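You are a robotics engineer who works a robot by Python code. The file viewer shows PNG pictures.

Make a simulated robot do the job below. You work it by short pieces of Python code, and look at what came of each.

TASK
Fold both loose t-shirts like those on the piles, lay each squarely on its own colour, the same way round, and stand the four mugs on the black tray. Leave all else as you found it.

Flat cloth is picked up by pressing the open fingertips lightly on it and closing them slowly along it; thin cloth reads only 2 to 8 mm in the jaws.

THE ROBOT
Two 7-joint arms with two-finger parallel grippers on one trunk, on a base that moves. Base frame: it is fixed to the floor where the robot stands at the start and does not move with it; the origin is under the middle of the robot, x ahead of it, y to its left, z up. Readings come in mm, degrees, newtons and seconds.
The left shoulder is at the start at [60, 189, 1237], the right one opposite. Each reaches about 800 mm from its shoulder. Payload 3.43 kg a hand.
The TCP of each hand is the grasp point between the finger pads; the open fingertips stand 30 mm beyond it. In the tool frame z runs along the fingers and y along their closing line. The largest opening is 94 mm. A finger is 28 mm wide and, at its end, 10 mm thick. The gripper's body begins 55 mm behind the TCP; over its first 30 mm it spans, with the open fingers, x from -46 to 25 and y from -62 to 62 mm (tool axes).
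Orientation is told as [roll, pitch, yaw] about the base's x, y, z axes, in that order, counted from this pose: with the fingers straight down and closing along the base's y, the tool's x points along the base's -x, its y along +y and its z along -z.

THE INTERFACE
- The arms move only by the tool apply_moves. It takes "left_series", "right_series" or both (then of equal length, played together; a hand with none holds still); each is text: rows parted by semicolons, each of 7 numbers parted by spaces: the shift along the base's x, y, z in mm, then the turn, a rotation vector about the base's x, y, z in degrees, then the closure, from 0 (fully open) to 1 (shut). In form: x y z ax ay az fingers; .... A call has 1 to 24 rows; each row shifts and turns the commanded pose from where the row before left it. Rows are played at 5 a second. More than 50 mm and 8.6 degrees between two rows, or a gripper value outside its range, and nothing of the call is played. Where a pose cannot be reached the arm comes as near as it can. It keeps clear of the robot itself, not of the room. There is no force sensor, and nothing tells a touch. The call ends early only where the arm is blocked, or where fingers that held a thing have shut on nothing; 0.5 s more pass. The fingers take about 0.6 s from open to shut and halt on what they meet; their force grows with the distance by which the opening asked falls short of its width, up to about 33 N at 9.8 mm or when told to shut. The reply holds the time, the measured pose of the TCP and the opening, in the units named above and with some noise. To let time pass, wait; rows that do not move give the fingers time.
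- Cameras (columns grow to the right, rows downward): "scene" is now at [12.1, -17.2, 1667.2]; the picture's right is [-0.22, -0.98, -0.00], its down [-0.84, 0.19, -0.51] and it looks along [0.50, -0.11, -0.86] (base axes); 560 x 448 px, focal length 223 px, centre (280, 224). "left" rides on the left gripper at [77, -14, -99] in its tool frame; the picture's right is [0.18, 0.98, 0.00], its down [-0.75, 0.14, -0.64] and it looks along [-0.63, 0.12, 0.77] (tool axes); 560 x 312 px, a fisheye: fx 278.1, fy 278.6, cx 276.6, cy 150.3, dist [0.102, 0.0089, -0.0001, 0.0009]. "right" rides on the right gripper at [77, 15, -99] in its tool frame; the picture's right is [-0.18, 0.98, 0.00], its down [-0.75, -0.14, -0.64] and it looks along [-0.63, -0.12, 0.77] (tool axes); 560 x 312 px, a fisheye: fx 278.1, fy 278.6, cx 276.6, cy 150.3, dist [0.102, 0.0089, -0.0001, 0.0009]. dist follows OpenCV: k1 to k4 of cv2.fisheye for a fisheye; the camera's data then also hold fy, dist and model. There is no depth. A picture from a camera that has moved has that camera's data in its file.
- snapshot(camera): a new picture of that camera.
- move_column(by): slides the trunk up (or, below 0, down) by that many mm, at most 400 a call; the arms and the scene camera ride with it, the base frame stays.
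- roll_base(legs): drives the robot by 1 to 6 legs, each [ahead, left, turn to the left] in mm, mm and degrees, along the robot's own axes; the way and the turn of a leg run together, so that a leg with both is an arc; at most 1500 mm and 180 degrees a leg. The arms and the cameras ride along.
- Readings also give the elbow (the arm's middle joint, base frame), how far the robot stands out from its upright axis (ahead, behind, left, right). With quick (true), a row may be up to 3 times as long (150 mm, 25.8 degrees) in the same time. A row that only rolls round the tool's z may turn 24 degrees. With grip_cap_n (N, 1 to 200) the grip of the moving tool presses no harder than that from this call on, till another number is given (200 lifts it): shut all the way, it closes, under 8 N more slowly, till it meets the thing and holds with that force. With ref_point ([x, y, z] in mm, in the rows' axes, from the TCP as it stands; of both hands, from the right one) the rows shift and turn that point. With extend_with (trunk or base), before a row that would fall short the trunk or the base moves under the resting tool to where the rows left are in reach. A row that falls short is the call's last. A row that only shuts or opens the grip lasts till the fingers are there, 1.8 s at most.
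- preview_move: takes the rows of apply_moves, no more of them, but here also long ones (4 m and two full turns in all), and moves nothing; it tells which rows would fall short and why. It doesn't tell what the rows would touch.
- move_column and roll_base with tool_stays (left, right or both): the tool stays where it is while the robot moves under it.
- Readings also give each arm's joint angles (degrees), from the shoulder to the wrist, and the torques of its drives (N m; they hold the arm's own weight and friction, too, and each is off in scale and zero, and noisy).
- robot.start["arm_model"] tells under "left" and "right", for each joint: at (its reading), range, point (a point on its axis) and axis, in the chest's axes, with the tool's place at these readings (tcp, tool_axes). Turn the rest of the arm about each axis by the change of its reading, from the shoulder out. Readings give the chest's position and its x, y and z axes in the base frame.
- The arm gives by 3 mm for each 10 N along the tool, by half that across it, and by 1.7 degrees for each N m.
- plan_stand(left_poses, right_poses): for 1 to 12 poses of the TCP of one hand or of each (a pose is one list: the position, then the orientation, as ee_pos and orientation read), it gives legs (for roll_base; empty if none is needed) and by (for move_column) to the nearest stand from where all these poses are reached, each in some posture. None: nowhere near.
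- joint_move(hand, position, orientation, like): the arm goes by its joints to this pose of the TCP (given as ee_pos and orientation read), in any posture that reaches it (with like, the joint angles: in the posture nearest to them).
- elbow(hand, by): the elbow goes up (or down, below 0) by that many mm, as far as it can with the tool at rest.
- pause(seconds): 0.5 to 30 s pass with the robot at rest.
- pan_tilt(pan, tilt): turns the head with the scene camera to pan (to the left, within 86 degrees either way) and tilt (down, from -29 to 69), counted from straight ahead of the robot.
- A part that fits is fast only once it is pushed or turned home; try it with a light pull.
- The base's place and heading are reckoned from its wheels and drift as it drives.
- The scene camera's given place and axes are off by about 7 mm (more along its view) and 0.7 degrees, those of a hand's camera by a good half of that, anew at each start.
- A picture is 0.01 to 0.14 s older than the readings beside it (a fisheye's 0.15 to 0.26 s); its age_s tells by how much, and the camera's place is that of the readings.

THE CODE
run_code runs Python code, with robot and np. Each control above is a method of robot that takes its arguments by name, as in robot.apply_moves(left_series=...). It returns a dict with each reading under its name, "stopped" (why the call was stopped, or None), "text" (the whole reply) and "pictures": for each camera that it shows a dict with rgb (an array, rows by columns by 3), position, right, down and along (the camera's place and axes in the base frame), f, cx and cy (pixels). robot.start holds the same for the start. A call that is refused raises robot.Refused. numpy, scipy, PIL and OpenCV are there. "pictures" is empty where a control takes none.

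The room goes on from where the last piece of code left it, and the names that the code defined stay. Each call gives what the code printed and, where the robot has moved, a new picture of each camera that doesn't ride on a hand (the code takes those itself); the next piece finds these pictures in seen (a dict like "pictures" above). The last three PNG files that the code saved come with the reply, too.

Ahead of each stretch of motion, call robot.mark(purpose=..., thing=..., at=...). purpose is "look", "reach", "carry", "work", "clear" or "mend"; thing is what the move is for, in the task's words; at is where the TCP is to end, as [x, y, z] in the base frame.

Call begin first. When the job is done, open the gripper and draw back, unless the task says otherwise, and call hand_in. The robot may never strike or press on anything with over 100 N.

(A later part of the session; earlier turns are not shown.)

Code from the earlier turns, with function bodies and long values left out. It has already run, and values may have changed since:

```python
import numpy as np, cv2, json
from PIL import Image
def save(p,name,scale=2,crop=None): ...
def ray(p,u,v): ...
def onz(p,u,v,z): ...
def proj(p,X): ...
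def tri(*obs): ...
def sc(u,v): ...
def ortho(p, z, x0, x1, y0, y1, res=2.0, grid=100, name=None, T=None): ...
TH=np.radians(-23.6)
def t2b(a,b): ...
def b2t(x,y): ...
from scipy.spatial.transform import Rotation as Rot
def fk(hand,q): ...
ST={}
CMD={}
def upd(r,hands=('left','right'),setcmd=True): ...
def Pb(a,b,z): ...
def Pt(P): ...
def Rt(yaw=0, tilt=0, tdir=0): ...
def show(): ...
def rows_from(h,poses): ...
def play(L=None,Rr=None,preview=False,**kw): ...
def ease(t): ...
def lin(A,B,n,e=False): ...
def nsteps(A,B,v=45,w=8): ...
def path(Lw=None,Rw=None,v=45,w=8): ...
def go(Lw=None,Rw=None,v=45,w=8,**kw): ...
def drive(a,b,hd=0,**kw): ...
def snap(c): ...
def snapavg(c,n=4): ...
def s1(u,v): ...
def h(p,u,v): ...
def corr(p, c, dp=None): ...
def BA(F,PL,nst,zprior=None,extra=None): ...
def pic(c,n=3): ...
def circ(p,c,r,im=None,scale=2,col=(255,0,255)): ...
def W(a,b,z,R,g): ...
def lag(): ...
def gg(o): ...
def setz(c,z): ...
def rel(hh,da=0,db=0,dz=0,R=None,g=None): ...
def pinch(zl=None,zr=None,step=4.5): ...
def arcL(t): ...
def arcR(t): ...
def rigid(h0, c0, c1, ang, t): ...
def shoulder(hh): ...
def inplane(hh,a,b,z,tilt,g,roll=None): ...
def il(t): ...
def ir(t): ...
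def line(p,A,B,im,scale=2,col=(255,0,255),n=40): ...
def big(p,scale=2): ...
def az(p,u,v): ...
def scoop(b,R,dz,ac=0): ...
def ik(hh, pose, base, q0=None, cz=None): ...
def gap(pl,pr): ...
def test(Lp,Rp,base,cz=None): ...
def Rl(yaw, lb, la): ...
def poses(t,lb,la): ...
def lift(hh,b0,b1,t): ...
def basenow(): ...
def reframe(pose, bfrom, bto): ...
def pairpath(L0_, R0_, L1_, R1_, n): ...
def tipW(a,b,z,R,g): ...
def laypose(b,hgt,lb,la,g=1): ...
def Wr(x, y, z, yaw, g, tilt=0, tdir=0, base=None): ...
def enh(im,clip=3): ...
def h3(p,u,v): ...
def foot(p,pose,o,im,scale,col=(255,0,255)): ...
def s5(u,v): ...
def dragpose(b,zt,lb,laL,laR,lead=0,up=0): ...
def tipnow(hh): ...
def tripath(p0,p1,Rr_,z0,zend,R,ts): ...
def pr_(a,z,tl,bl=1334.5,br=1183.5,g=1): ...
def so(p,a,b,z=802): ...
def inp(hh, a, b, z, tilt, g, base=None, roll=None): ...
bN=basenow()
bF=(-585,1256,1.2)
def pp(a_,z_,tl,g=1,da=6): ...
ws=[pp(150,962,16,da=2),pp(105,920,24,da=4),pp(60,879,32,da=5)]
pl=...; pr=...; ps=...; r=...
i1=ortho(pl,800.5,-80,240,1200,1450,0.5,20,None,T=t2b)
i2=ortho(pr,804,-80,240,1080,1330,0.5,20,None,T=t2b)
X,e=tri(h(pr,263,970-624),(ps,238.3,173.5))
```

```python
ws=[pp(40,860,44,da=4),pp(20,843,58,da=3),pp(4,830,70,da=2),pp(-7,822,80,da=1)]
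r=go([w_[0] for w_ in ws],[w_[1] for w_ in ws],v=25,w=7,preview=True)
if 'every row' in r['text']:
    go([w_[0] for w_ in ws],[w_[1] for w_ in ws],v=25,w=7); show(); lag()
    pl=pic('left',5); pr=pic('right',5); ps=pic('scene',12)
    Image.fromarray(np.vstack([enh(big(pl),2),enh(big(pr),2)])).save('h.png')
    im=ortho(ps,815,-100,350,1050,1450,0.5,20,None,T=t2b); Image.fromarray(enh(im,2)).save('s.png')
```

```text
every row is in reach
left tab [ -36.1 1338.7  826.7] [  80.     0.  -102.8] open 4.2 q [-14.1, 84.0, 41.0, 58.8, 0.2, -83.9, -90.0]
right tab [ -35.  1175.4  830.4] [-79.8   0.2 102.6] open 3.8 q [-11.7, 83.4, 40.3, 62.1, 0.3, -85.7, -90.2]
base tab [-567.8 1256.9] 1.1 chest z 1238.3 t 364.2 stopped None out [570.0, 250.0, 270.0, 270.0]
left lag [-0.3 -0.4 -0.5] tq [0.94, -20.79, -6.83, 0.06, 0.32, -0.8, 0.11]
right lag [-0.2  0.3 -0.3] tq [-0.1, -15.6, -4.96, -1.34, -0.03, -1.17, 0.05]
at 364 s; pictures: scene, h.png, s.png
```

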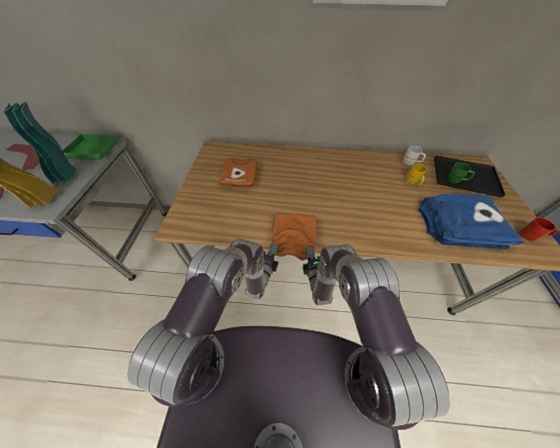

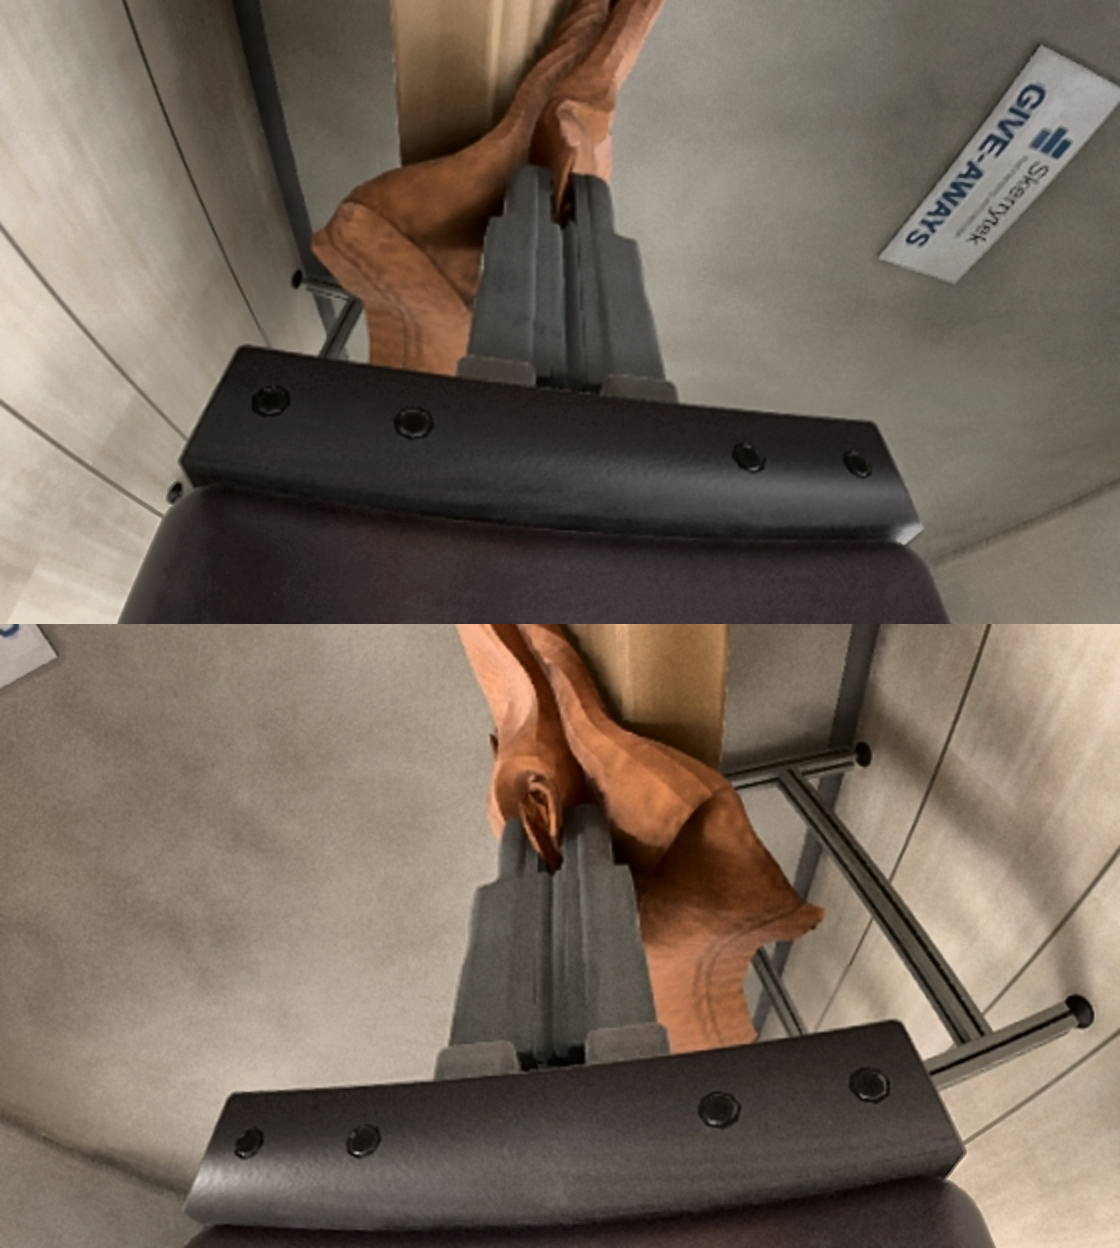

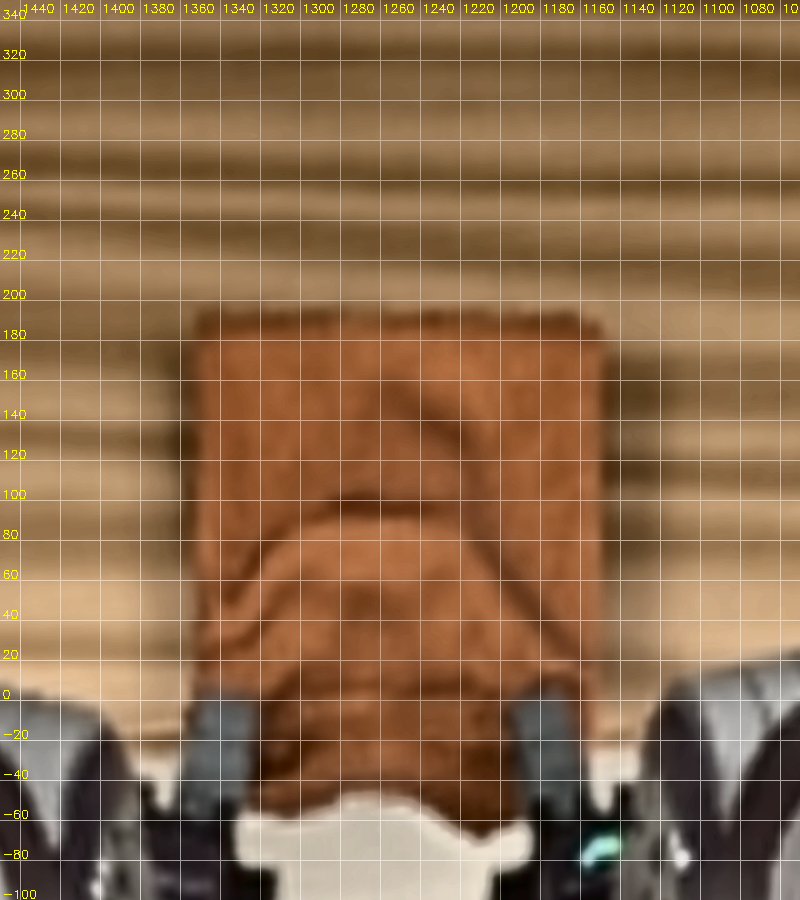

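```python
ps=pic('scene',24); PS_F=ps
save(enh(ps['rgb'],3),'s.png',16,crop=(262,208,328,270))
pl=pic('left',10); pr=pic('right',10)
Image.fromarray(np.hstack([cv2.resize(enh(pl['rgb'],3)[0:190,150:340],None,fx=3.4,fy=3.4,interpolation=cv2.INTER_CUBIC),cv2.resize(enh(pr['rgb'],3)[0:190,220:410],None,fx=3.4,fy=3.4,interpolation=cv2.INTER_CUBIC)])).save('h.png')
im=ortho(ps,837,300,700,1450,1750,0.4,20,None,T=t2b); Image.fromarray(enh(im,2)).save('o.png')
```

```text
at 364 s; pictures: s.png, h.png, o.png
```

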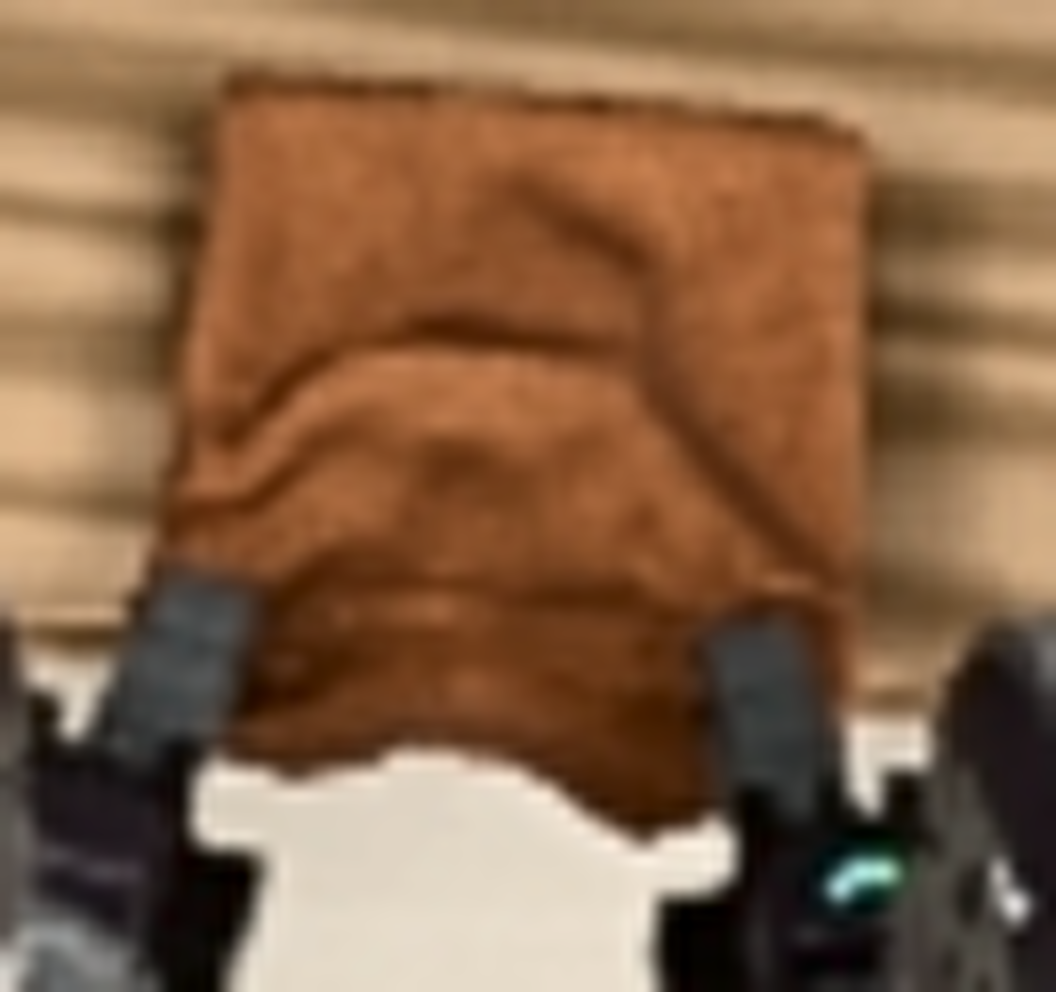

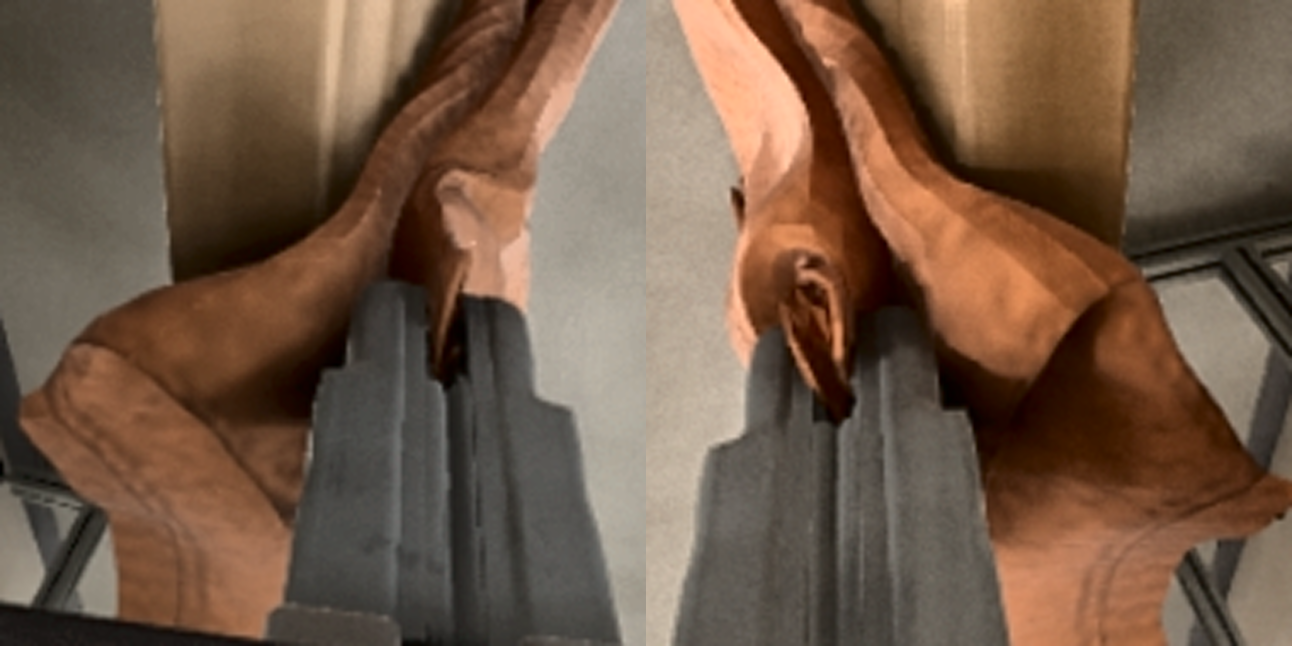

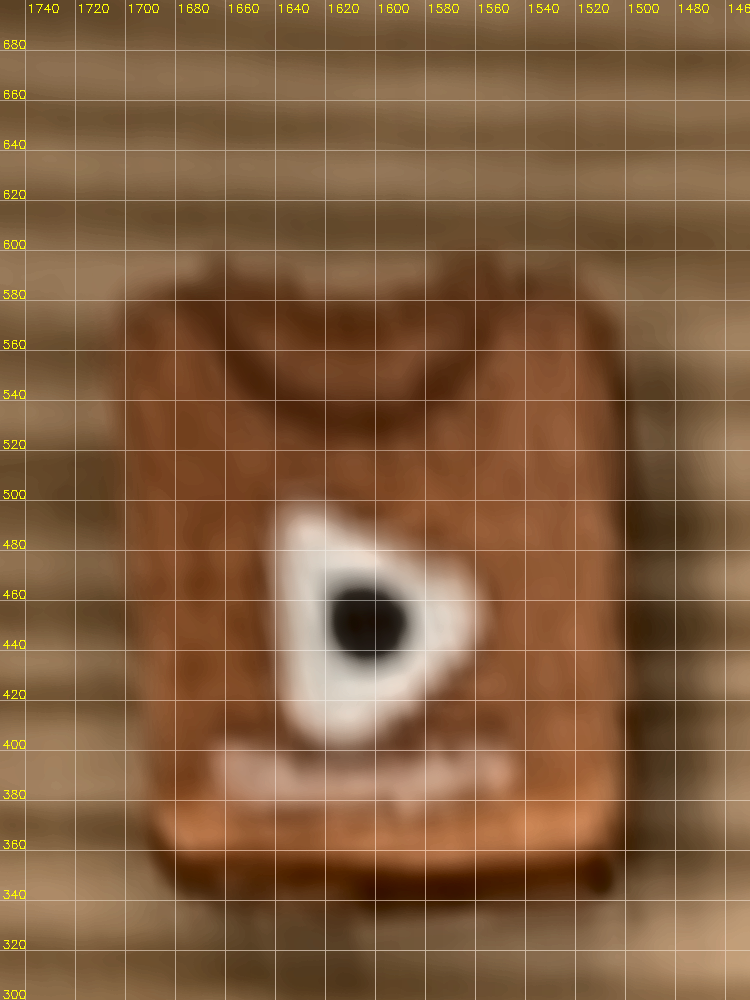

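```python
X,e=tri(h(pl,312,243),so(ps,-59,1308,815)); print('left neck tip',Pt(X).round(1),e)
X,e=tri(h(pr,822,912-624),so(ps,-70,1210,815)); print('right neck tip',Pt(X).round(1),e)
def onb(p,u,v,b):
    o,d=ray(p,u,v); o_=Pt(o); d_=Pt(o+d)-o_; return o_+d_*(b-o_[1])/d_[1]
print('left corner',onb(*h(pl,348,200),1345).round(1),' right corner',onb(*h(pr,730,785-624),1157).round(1))
print('left: top edge',onb(*h(pl,488,40),1372).round(1),'bottom',onb(*h(pl,394,60),1372).round(1))
# table front face by both cameras: rays to its top and bottom edges, cut at a=0 / -2
def ona(p,u,v,a):
    o,d=ray(p,u,v); o_=Pt(o); d_=Pt(o+d)-o_; return o_+d_*(a-o_[0])/d_[0]
for a_ in (0,): print(ona(*h(pl,490,60),a_).round(1),ona(*h(pl,395,60),a_).round(1),ona(*h(pr,632,40),a_-2).round(1),ona(*h(pr,725,40),a_-2).round(1))
print(Pt(pl['position']).round(),Pt(pr['position']).round())
```

```text
left neck tip [ -22.5 1311.8  753.3] [1.6, 1.6]
right neck tip [ -36.7 1206.3  755. ] [0.2, 0.2]
left corner [ -31.  1345.   775.7]  right corner [ -30.5 1157.   787. ]
left: top edge [   7.6 1372.   796.9] bottom [ -10.5 1372.   780.2]
[   0.  1370.9  799.8] [   0.  1365.6  775.3] [  -2.  1139.7  799.3] [  -2.  1144.1  776.1]
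[-117. 1437.  831.] [-117. 1079.  834.]
at 364 s; pictures: none, as the robot has not moved
```

```python
robot.mark(purpose='reach',thing='orange t-shirt, grip shoulders and hem together',at=Pb(-8,1338,791).round().tolist())
def low(hh,a,z,o,tl=84,b=None):
    # pose from the place of the lower pad's tip, a counted from the table edge
    e=0 if hh=='left' else -2; b=b or (1333 if hh=='left' else 1180)
    oo=max(o,11); t=np.radians(tl)
    return inp(hh,a+e+oo/2*np.cos(t),b,z+oo/2*np.sin(t),tl,gg(o) if o>0 else 1)
seq=[(-11,813,18,81),(-18,808,26,82),(-48,804,34,83),(-56,775,70,84),(-52,742,94,84),(-15,740,94,84),(20,740,94,84)]
Lw=[low('left',*s) for s in seq]; Rw=[low('right',*s) for s in seq]
r=go(Lw,Rw,v=[10,10,18,25,25,25,20],preview=True)
if 'every row' in r['text']:
    go(Lw[:5],Rw[:5],v=[10,10,18,25,25]); show()
    pl=pic('left',5); pr=pic('right',5); ps=pic('scene',12)
    Image.fromarray(np.vstack([enh(big(pl),2),enh(big(pr),2)])).save('h.png')
    im=ortho(ps,815,-100,250,1050,1450,0.5,20,None,T=t2b); Image.fromarray(enh(im,2)).save('s.png')
```

```text
every row is in reach
left tab [ -75.  1339.9  790.7] [  84.1   -0.2 -103.7] open 93.6 q [-15.1, 95.4, 40.7, 51.0, 0.2, -91.2, -89.8]
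right tab [ -77.3 1173.8  791.3] [-84.2  -0.2 103.5] open 94.1 q [-12.8, 95.6, 40.2, 53.5, 0.4, -93.6, -89.7]
base tab [-567.8 1256.9] 1.1 chest z 1238.3 t 366.7 stopped None out [530.0, 250.0, 270.0, 270.0]
at 367 s; pictures: scene, h.png, s.png
```

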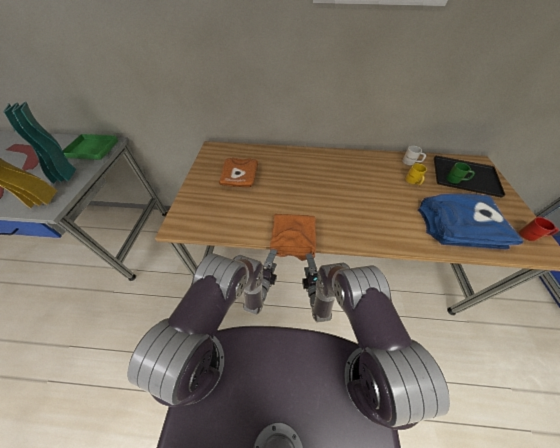

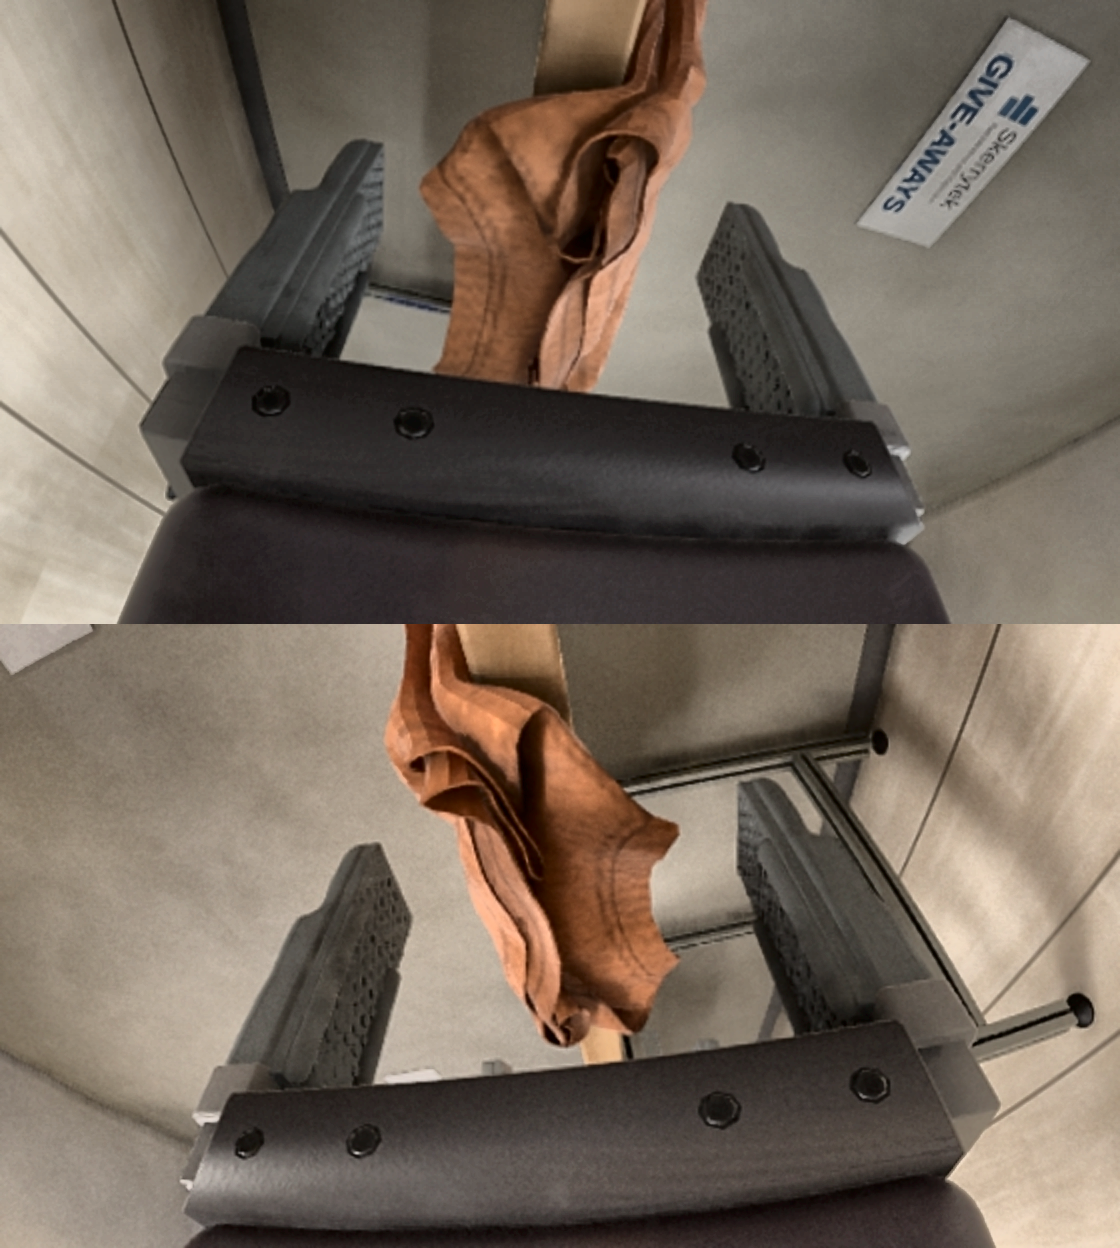

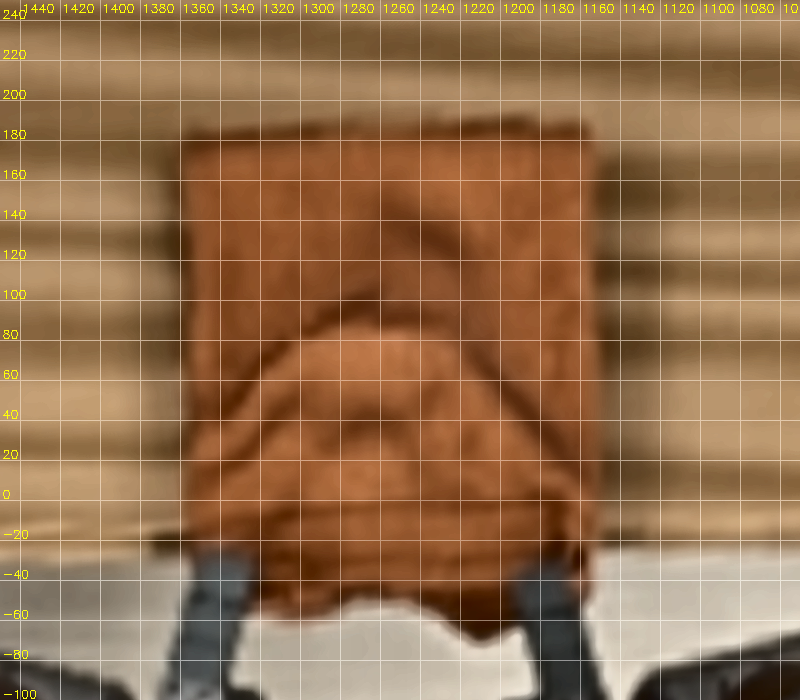

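```python
print('L neck tip',onb(*h(pl,420,186),1312).round(1),'L corner',onb(*h(pl,470,125),1347).round(1),'L hem top',onb(*h(pl,692,125),1345).round(1),onb(*h(pl,706,75),1345).round(1),'L hem end',onb(*h(pl,655,150),1352).round(1))
print('R neck tip',onb(*h(pr,679,830-624),1206).round(1),'R corner',onb(*h(pr,548,708-624),1157).round(1),'R hem top',onb(*h(pr,386,735-624),1165).round(1),'R hem end',onb(*h(pr,440,748-624),1160).round(1))
X,e=tri(h(pl,420,186),h(pr,679,962-624)); print('L neck tip by both hands',Pt(X).round(1),e)
X,e=tri(h(pl,434,366),h(pr,679,830-624)); print('R neck tip by both hands',Pt(X).round(1),e)
```

```text
L neck tip [ -23.  1312.   743.3] L corner [ -31.6 1347.   760.7] L hem top [  -2.8 1345.   824.7] [  32.6 1345.   831.1] L hem end [ -30.8 1352.   811. ]
R neck tip [ -32.  1206.   747.8] R corner [ -24.4 1157.   781.9] R hem top [  -3.9 1165.   832.3] R hem end [ -26.9 1160.   812.9]
L neck tip by both hands [ -19.2 1308.3  742.1] [0.1, 0.1]
R neck tip by both hands [ -30.9 1206.8  748.4] [0.9, 0.9]
at 367 s; pictures: none, as the robot has not moved
```

```python
robot.mark(purpose='reach',thing='orange t-shirt, grip shoulders and hem together',at=Pb(-36,1339,813).round().tolist())
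sL=[(-38,736,94),(-14,736,94),(8,738,94),(15,743,94),(13,750,94),(7,759,94),(0,768,94),(-7,777,88),(-12,786,72),(-14,794,54),(-11,800,38),(-8,803,24),(-7,804,14),(-7,805,0)]
sR=[(-38,741,94),(-14,741,94),(8,743,94),(15,747,94),(13,753,94),(7,761,94),(0,769,94),(-7,778,88),(-12,787,72),(-14,795,54),(-11,801,38),(-8,804,24),(-7,805,14),(-7,806,0)]
L=[low('left',*s,b=1332) for s in sL]; R_=[low('right',*s,b=1179) for s in sR]
r=play(L,R_,preview=True)
if 'every row' in r['text']:
    play(L[:10],R_[:10]); lag()
    pl=pic('left',5); pr=pic('right',5)
    Image.fromarray(np.vstack([enh(big(pl),2),enh(big(pr),2)])).save('h.png')
```

```text
every row is in reach
!! time: 369.1
left_ee_pos: [802.1, 1006.8, 813.2]
left_orientation: [82.4, -0.8, -126.4]
left_opening: 70.2
left_joint angles: [-13.9, 90.1, 39.2, 52.6, -0.1, -84.3, -89.2]
left_joint torques: [1.01, -20.92, -6.68, -0.41, 0.43, -0.87, 0.09]
left_elbow: [619.1, 1143.2, 1112.2]
right_ee_pos: [733.6, 856.5, 826.6]
right_orientation: [-83.8, -0.2, 78.6]
right_opening: 53.8
right_joint angles: [-11.7, 87.7, 40.1, 57.2, 0.6, -88.8, -89.7]
right_joint torques: [0.3, -15.05, -5.34, -1.71, -0.08, -1.25, 0.04]
right_elbow: [524.0, 899.1, 1120.9]
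left joints allow a turn about the tool's z of: [80.0, -260.0]
right joints allow a turn about the tool's z of: [260.0, -80.0]
trunk travel left (down, up): [-810.0, 180.0]
robot x, y, heading: [282.5, 1144.3, -22.5]
stands out: [570.0, 250.0, 270.0, 270.0]
chest position: [281.2, 1145.2, 1239.0]
chest axes: [[0.924, -0.3823, 0.001], [0.3823, 0.924, 0.0002], [-0.001, 0.0002, 1.0]]
head pan, tilt: [5.0, 52.1]
stopped in row 10 (left hand): the arm was blocked; the commanded pose is now the measured one
Traceback (most recent call last):
  File "code125", line 7, in <module>
    play(L[:10],R_[:10]); lag()
    ~~~~^^^^^^^^^^^^^^^^
  File "code7", line 46, in play
    print('!!',r['text']); upd(r,hands=tuple(seq)); raise RuntimeError('stopped')
                                                    ^^^^^^^^^^^^^^^^^^^^^^^^^^^^^
RuntimeError: stopped
at 369 s; pictures: scene
```

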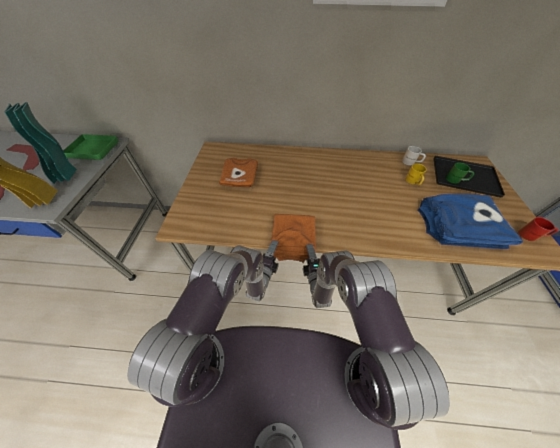

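```python
show(); lag()
def lowtip(hh):
    R=Rot.from_euler('xyz',ST[hh+'_orientation'],degrees=True); p=np.array(ST[hh+'_ee_pos']); o=ST[hh+'_opening']
    ax=R.apply([0,0,-1.]); y=R.apply([0,1,0.]); y=y if y[2]<0 else -y
    return Pt(p+30*ax+y*o/2).round(1),Pt(p+30*ax-y*o/2).round(1)
print(lowtip('left'),lowtip('right'))
pl=pic('left',8); pr=pic('right',8); ps=pic('scene',12)
Image.fromarray(np.vstack([enh(big(pl),2),enh(big(pr),2)])).save('h.png')
im=ortho(ps,815,-100,250,1050,1450,0.5,20,None,T=t2b); Image.fromarray(enh(im,2)).save('s.png')
```

```text
left tab [ -37.  1339.   813.2] [  82.4   -0.8 -102.8] open 70.2 q [-13.9, 90.1, 39.2, 52.6, -0.1, -84.3, -89.2]
right tab [ -39.6 1173.8  826.6] [-83.8  -0.2 102.2] open 53.8 q [-11.7, 87.7, 40.1, 57.2, 0.6, -88.8, -89.7]
base tab [-568.2 1256.9] 1.1 chest z 1239.0 t 369.1 stopped stopped in row 10 (left hand): the arm was blocked; the commanded pose is now the measured one out [570.0, 250.0, 270.0, 270.0]
left lag [0. 0. 0.] tq [1.01, -20.92, -6.68, -0.41, 0.43, -0.87, 0.09]
right lag [0. 0. 0.] tq [0.3, -15.05, -5.34, -1.71, -0.08, -1.25, 0.04]
(array([ -12.7, 1332.9,  774.4]), array([  -3.4, 1331.8,  844. ])) (array([ -13.4, 1179.6,  796.6]), array([  -7.6, 1180.6,  850.1]))
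at 370 s; pictures: h.png, s.png
```

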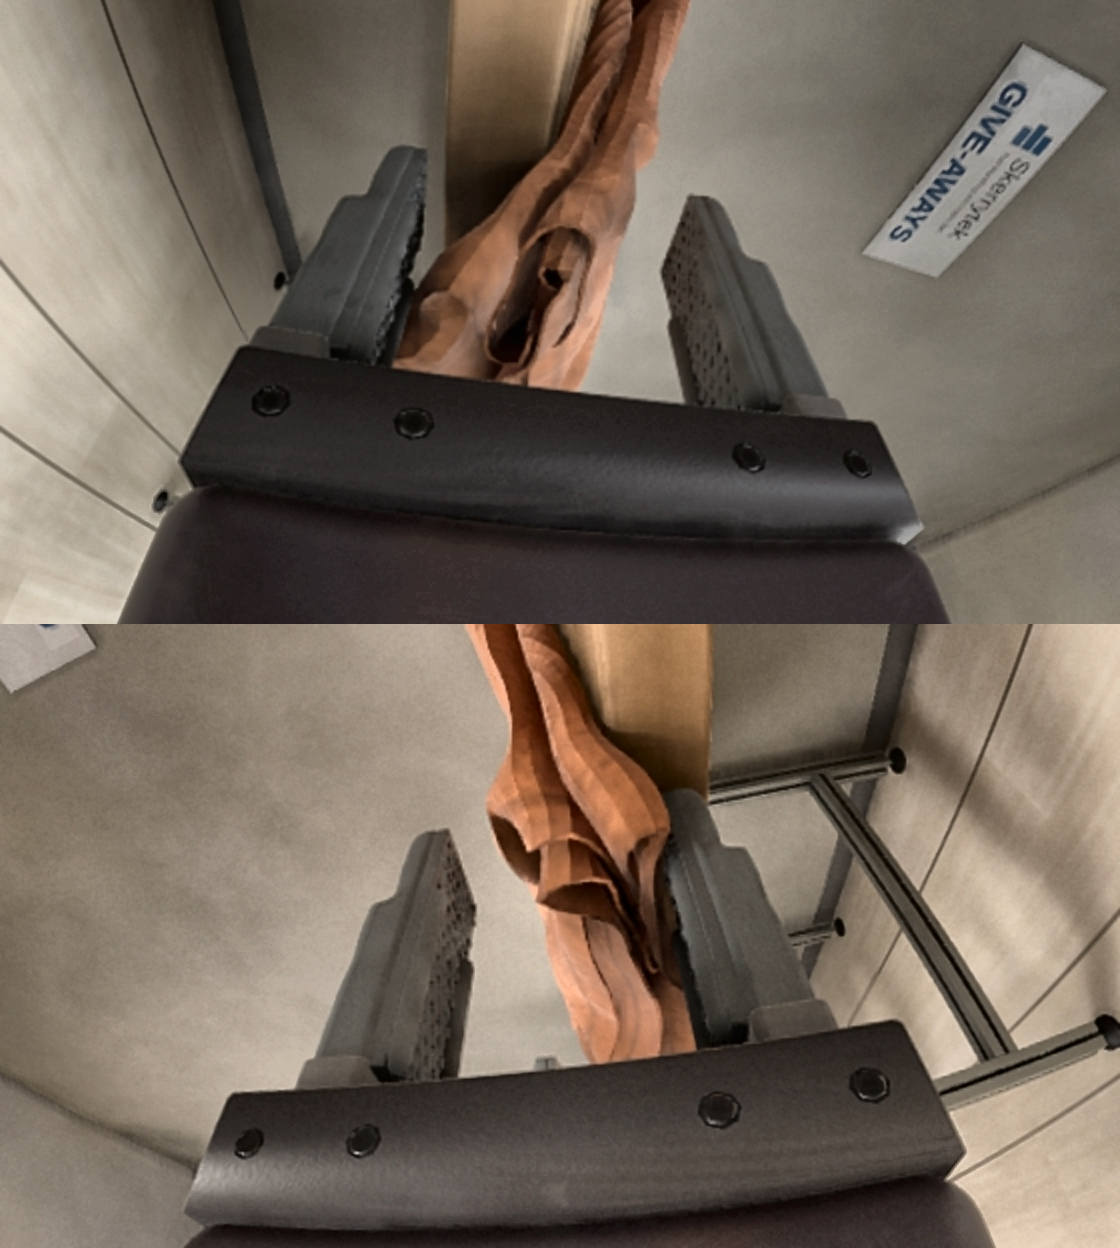

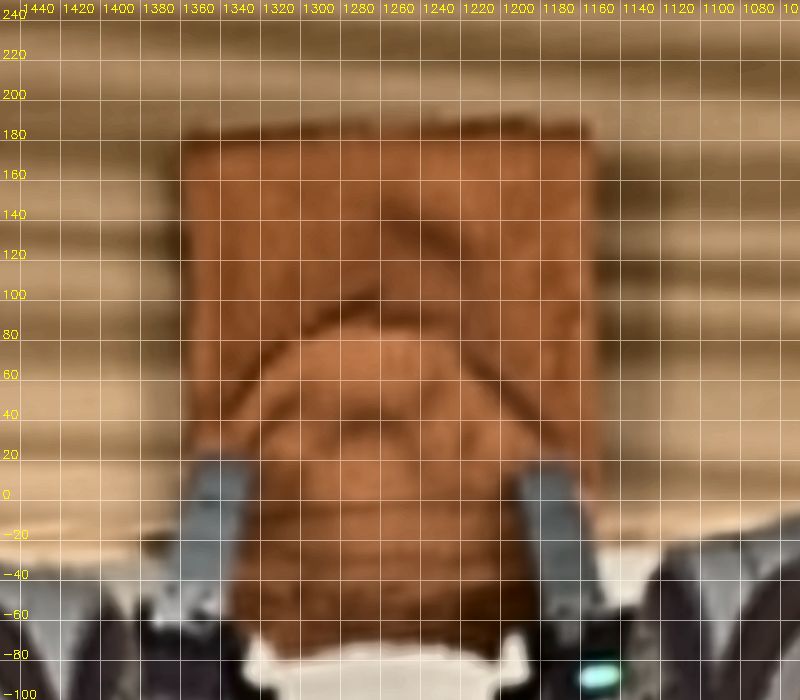

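```python
def moved(p,hh,tcp_tab,eul):
    # the camera p (taken at the present pose) as it stood at another pose
    Rn=Rot.from_euler('xyz',ST[hh+'_orientation'],degrees=True); pn=np.array(ST[hh+'_ee_pos'])
    Ro=Rot.from_rotvec([0,0,TH])*Rot.from_euler('xyz',eul,degrees=True); D=Ro*Rn.inv()
    q=dict(p); q['position']=Pb(*tcp_tab)+D.apply(np.array(p['position'])-pn)
    for k in('right','down','along'): q[k]=D.apply(p[k])
    return q
def az(obs):
    A=[];B=[]
    for p,u,v in obs:
        o,d=ray(p,u,v); o_=Pt(o); d_=Pt(o+d)-o_; n=np.array([-d_[2],d_[0]]); n/=np.linalg.norm(n); A.append(n);B.append(n@o_[[0,2]])
    A=np.array(A);B=np.array(B); x=np.linalg.lstsq(A,B,rcond=None)[0]; return x.round(1),(A@x-B).round(1)
l1=moved(pl,'left',(-36.1,1338.7,826.7),(80,0,-102.8)); l2=moved(pl,'left',(-75,1339.9,790.7),(84.1,-0.2,-103.7))
r1=moved(pr,'right',(-35,1175.4,830.4),(-79.8,0.2,102.6)); r2=moved(pr,'right',(-77.3,1173.8,791.3),(-84.2,-0.2,103.5))
print('L bottom',az([h(l1,395,60),h(l2,538,60),h(pl,448,80)]))
print('L top',az([h(l1,495,60),h(l2,630,60),h(pl,565,80)]))
print('R bottom',az([h(r1,724,40),h(r2,561,30),h(pr,711,40)]))
print('R top',az([h(r1,620,40),h(r2,458,20),h(pr,592,40)]))
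save(pl,'h.png',7,crop=(160,20,330,190)); save(pr,'o.png',7,crop=(240,0,410,170))
```

```text
L bottom (array([  7.9, 771.1]), array([ 0.9,  0.7, -1.5]))
L top (array([  2.9, 799.5]), array([ 1.3,  1.7, -3. ]))
R bottom (array([  6. , 772.2]), array([ 0.6,  0.2, -0.8]))
R top (array([8.000e-01, 8.015e+02]), array([ 1.5,  0.8, -2.2]))
at 370 s; pictures: h.png, o.png
```

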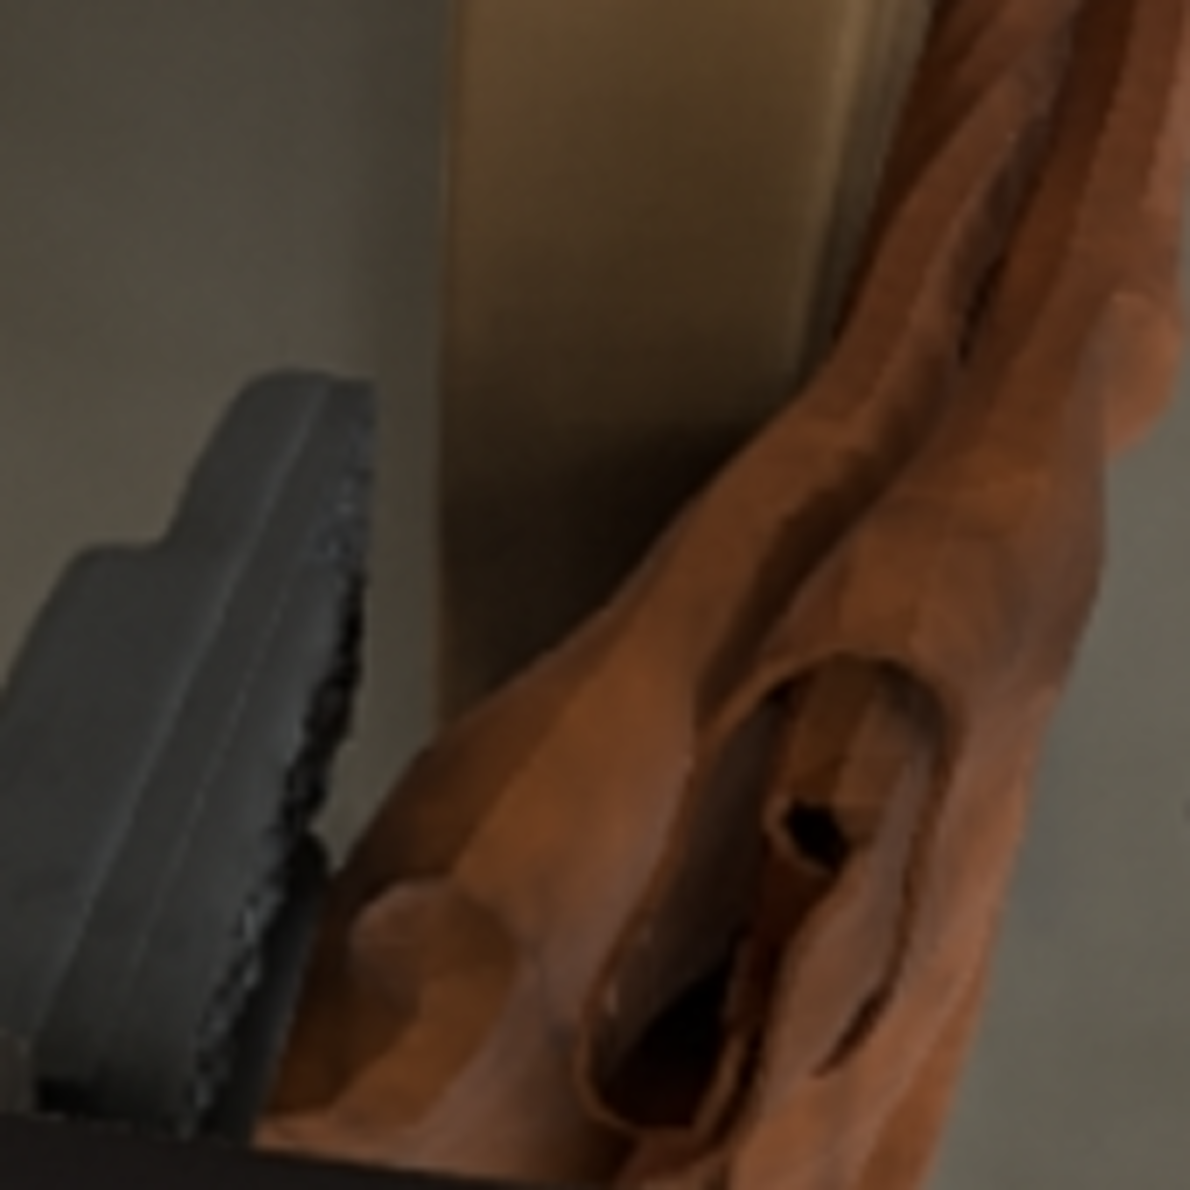

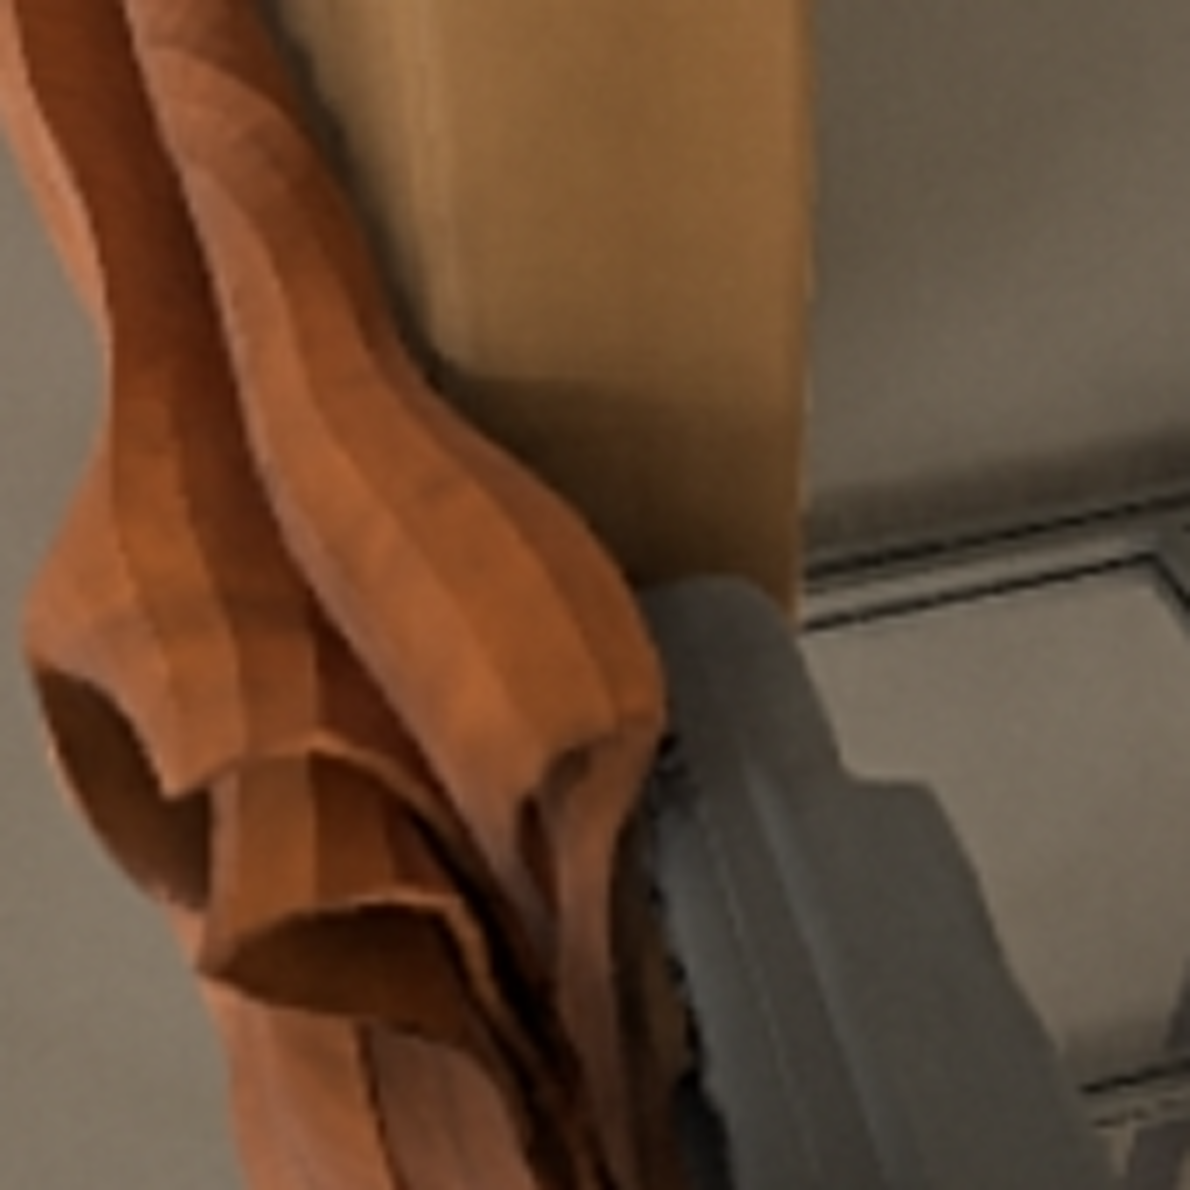

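```python
ims=[]
for hh,p in (('left',pl),('right',pr)):
    R=Rot.from_euler('xyz',ST[hh+'_orientation'],degrees=True); P=np.array(ST[hh+'_ee_pos']); o=ST[hh+'_opening']
    X=R.apply([-1,0,0.]);Y=R.apply([0,1,0.]);Z=R.apply([0,0,-1.])
    im=cv2.resize(enh(p['rgb'],2),None,fx=4,fy=4,interpolation=cv2.INTER_CUBIC)
    for s in(-1,1):
        for zz,col in((30,(0,255,0)),(35,(255,255,0)),(0,(0,255,255))):
            uv=[(proj(p,P+Z*zz+Y*s*o/2+X*x)+0.5)*4 for x in(-14,14)]
            cv2.line(im,tuple(uv[0].astype(int)),tuple(uv[1].astype(int)),col,1)
    ims.append(im[200:760,600:1640])
Image.fromarray(np.vstack(ims)).save('h.png')
```

```text
at 370 s; pictures: h.png
```

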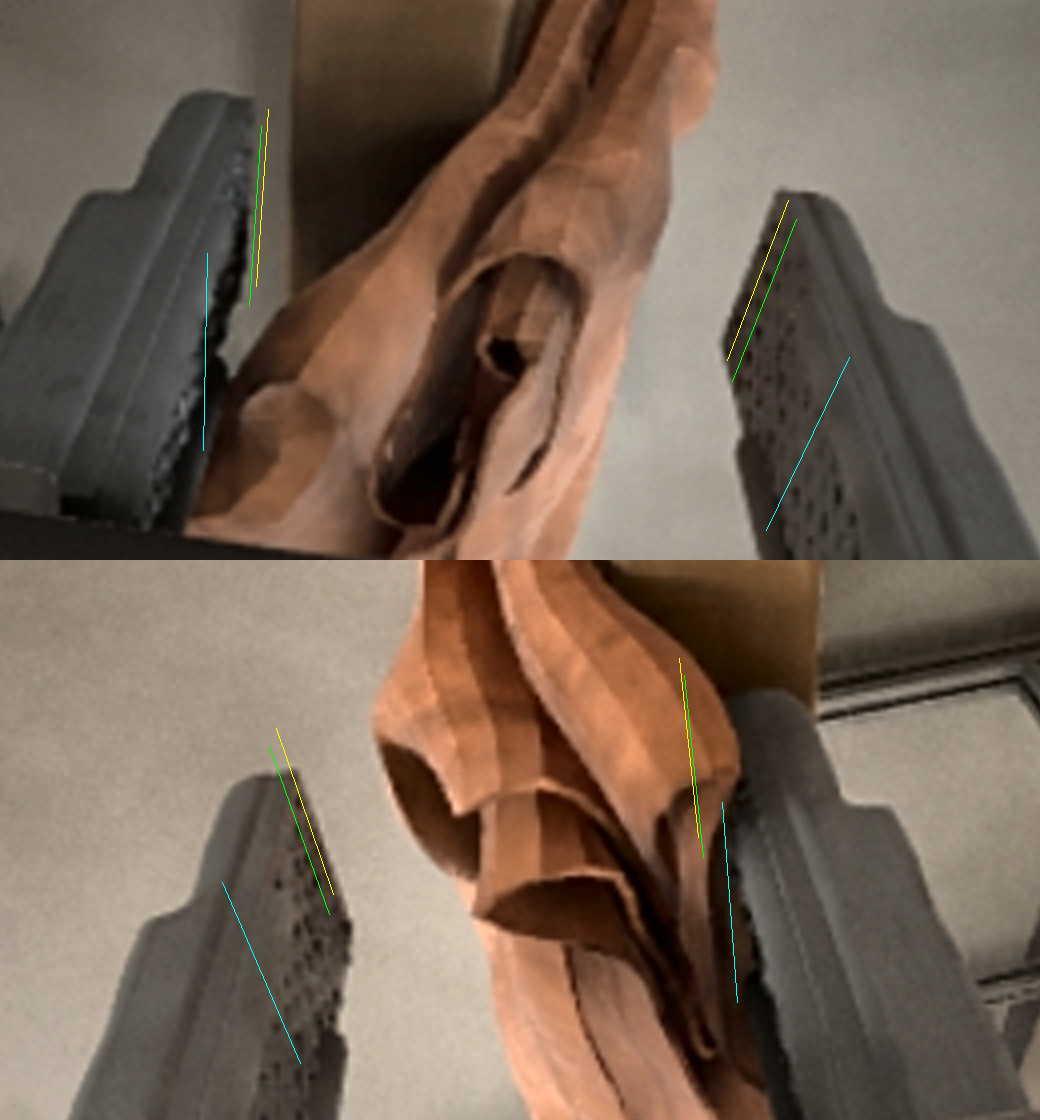

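```python
robot.mark(purpose='mend',thing='orange t-shirt, raise left finger clear of the table edge',at=Pb(-42,1339,823).round().tolist())
CMD['left'][2]=gg(70); CMD['right'][2]=gg(54)
L=[low('left',*s,b=1332) for s in [(-18,775,70),(-20,782,68),(-20,790,62),(-17,796,54)]]
play(L,None); lag(); print(lowtip('left'))
robot.mark(purpose='reach',thing='orange t-shirt, grip shoulders and hem together',at=Pb(-38,1339,813).round().tolist())
if np.linalg.norm(np.array(ST['left_ee_pos'])-CMD['left'][0])<3:
    sL=[(-13,801,40),(-10,804,26),(-9,805,14),(-9,806,0)]
    sR=[(-10,802,40),(-8,805,26),(-7,806,14),(-7,807,0)]
    play([low('left',*s,b=1332) for s in sL],[low('right',*s,b=1179) for s in sR]); 
    upd(robot.pause(seconds=0.5),setcmd=False); lag(); show()
pl=pic('left',5); pr=pic('right',5)
Image.fromarray(np.vstack([enh(big(pl),2),enh(big(pr),2)])).save('h.png')
```

```text
left lag [ 4.4  1.1 -2.9] tq [0.77, -19.53, -6.22, -0.24, 0.28, -0.84, 0.1]
right lag [ 4.  -0.4 -2.3] tq [-0.01, -15.0, -4.87, -1.86, -0.01, -1.23, 0.04]
(array([ -12.8, 1333.7,  792.8]), array([  -6.9, 1332.5,  846.7]))
at 371 s; pictures: scene, h.png
```

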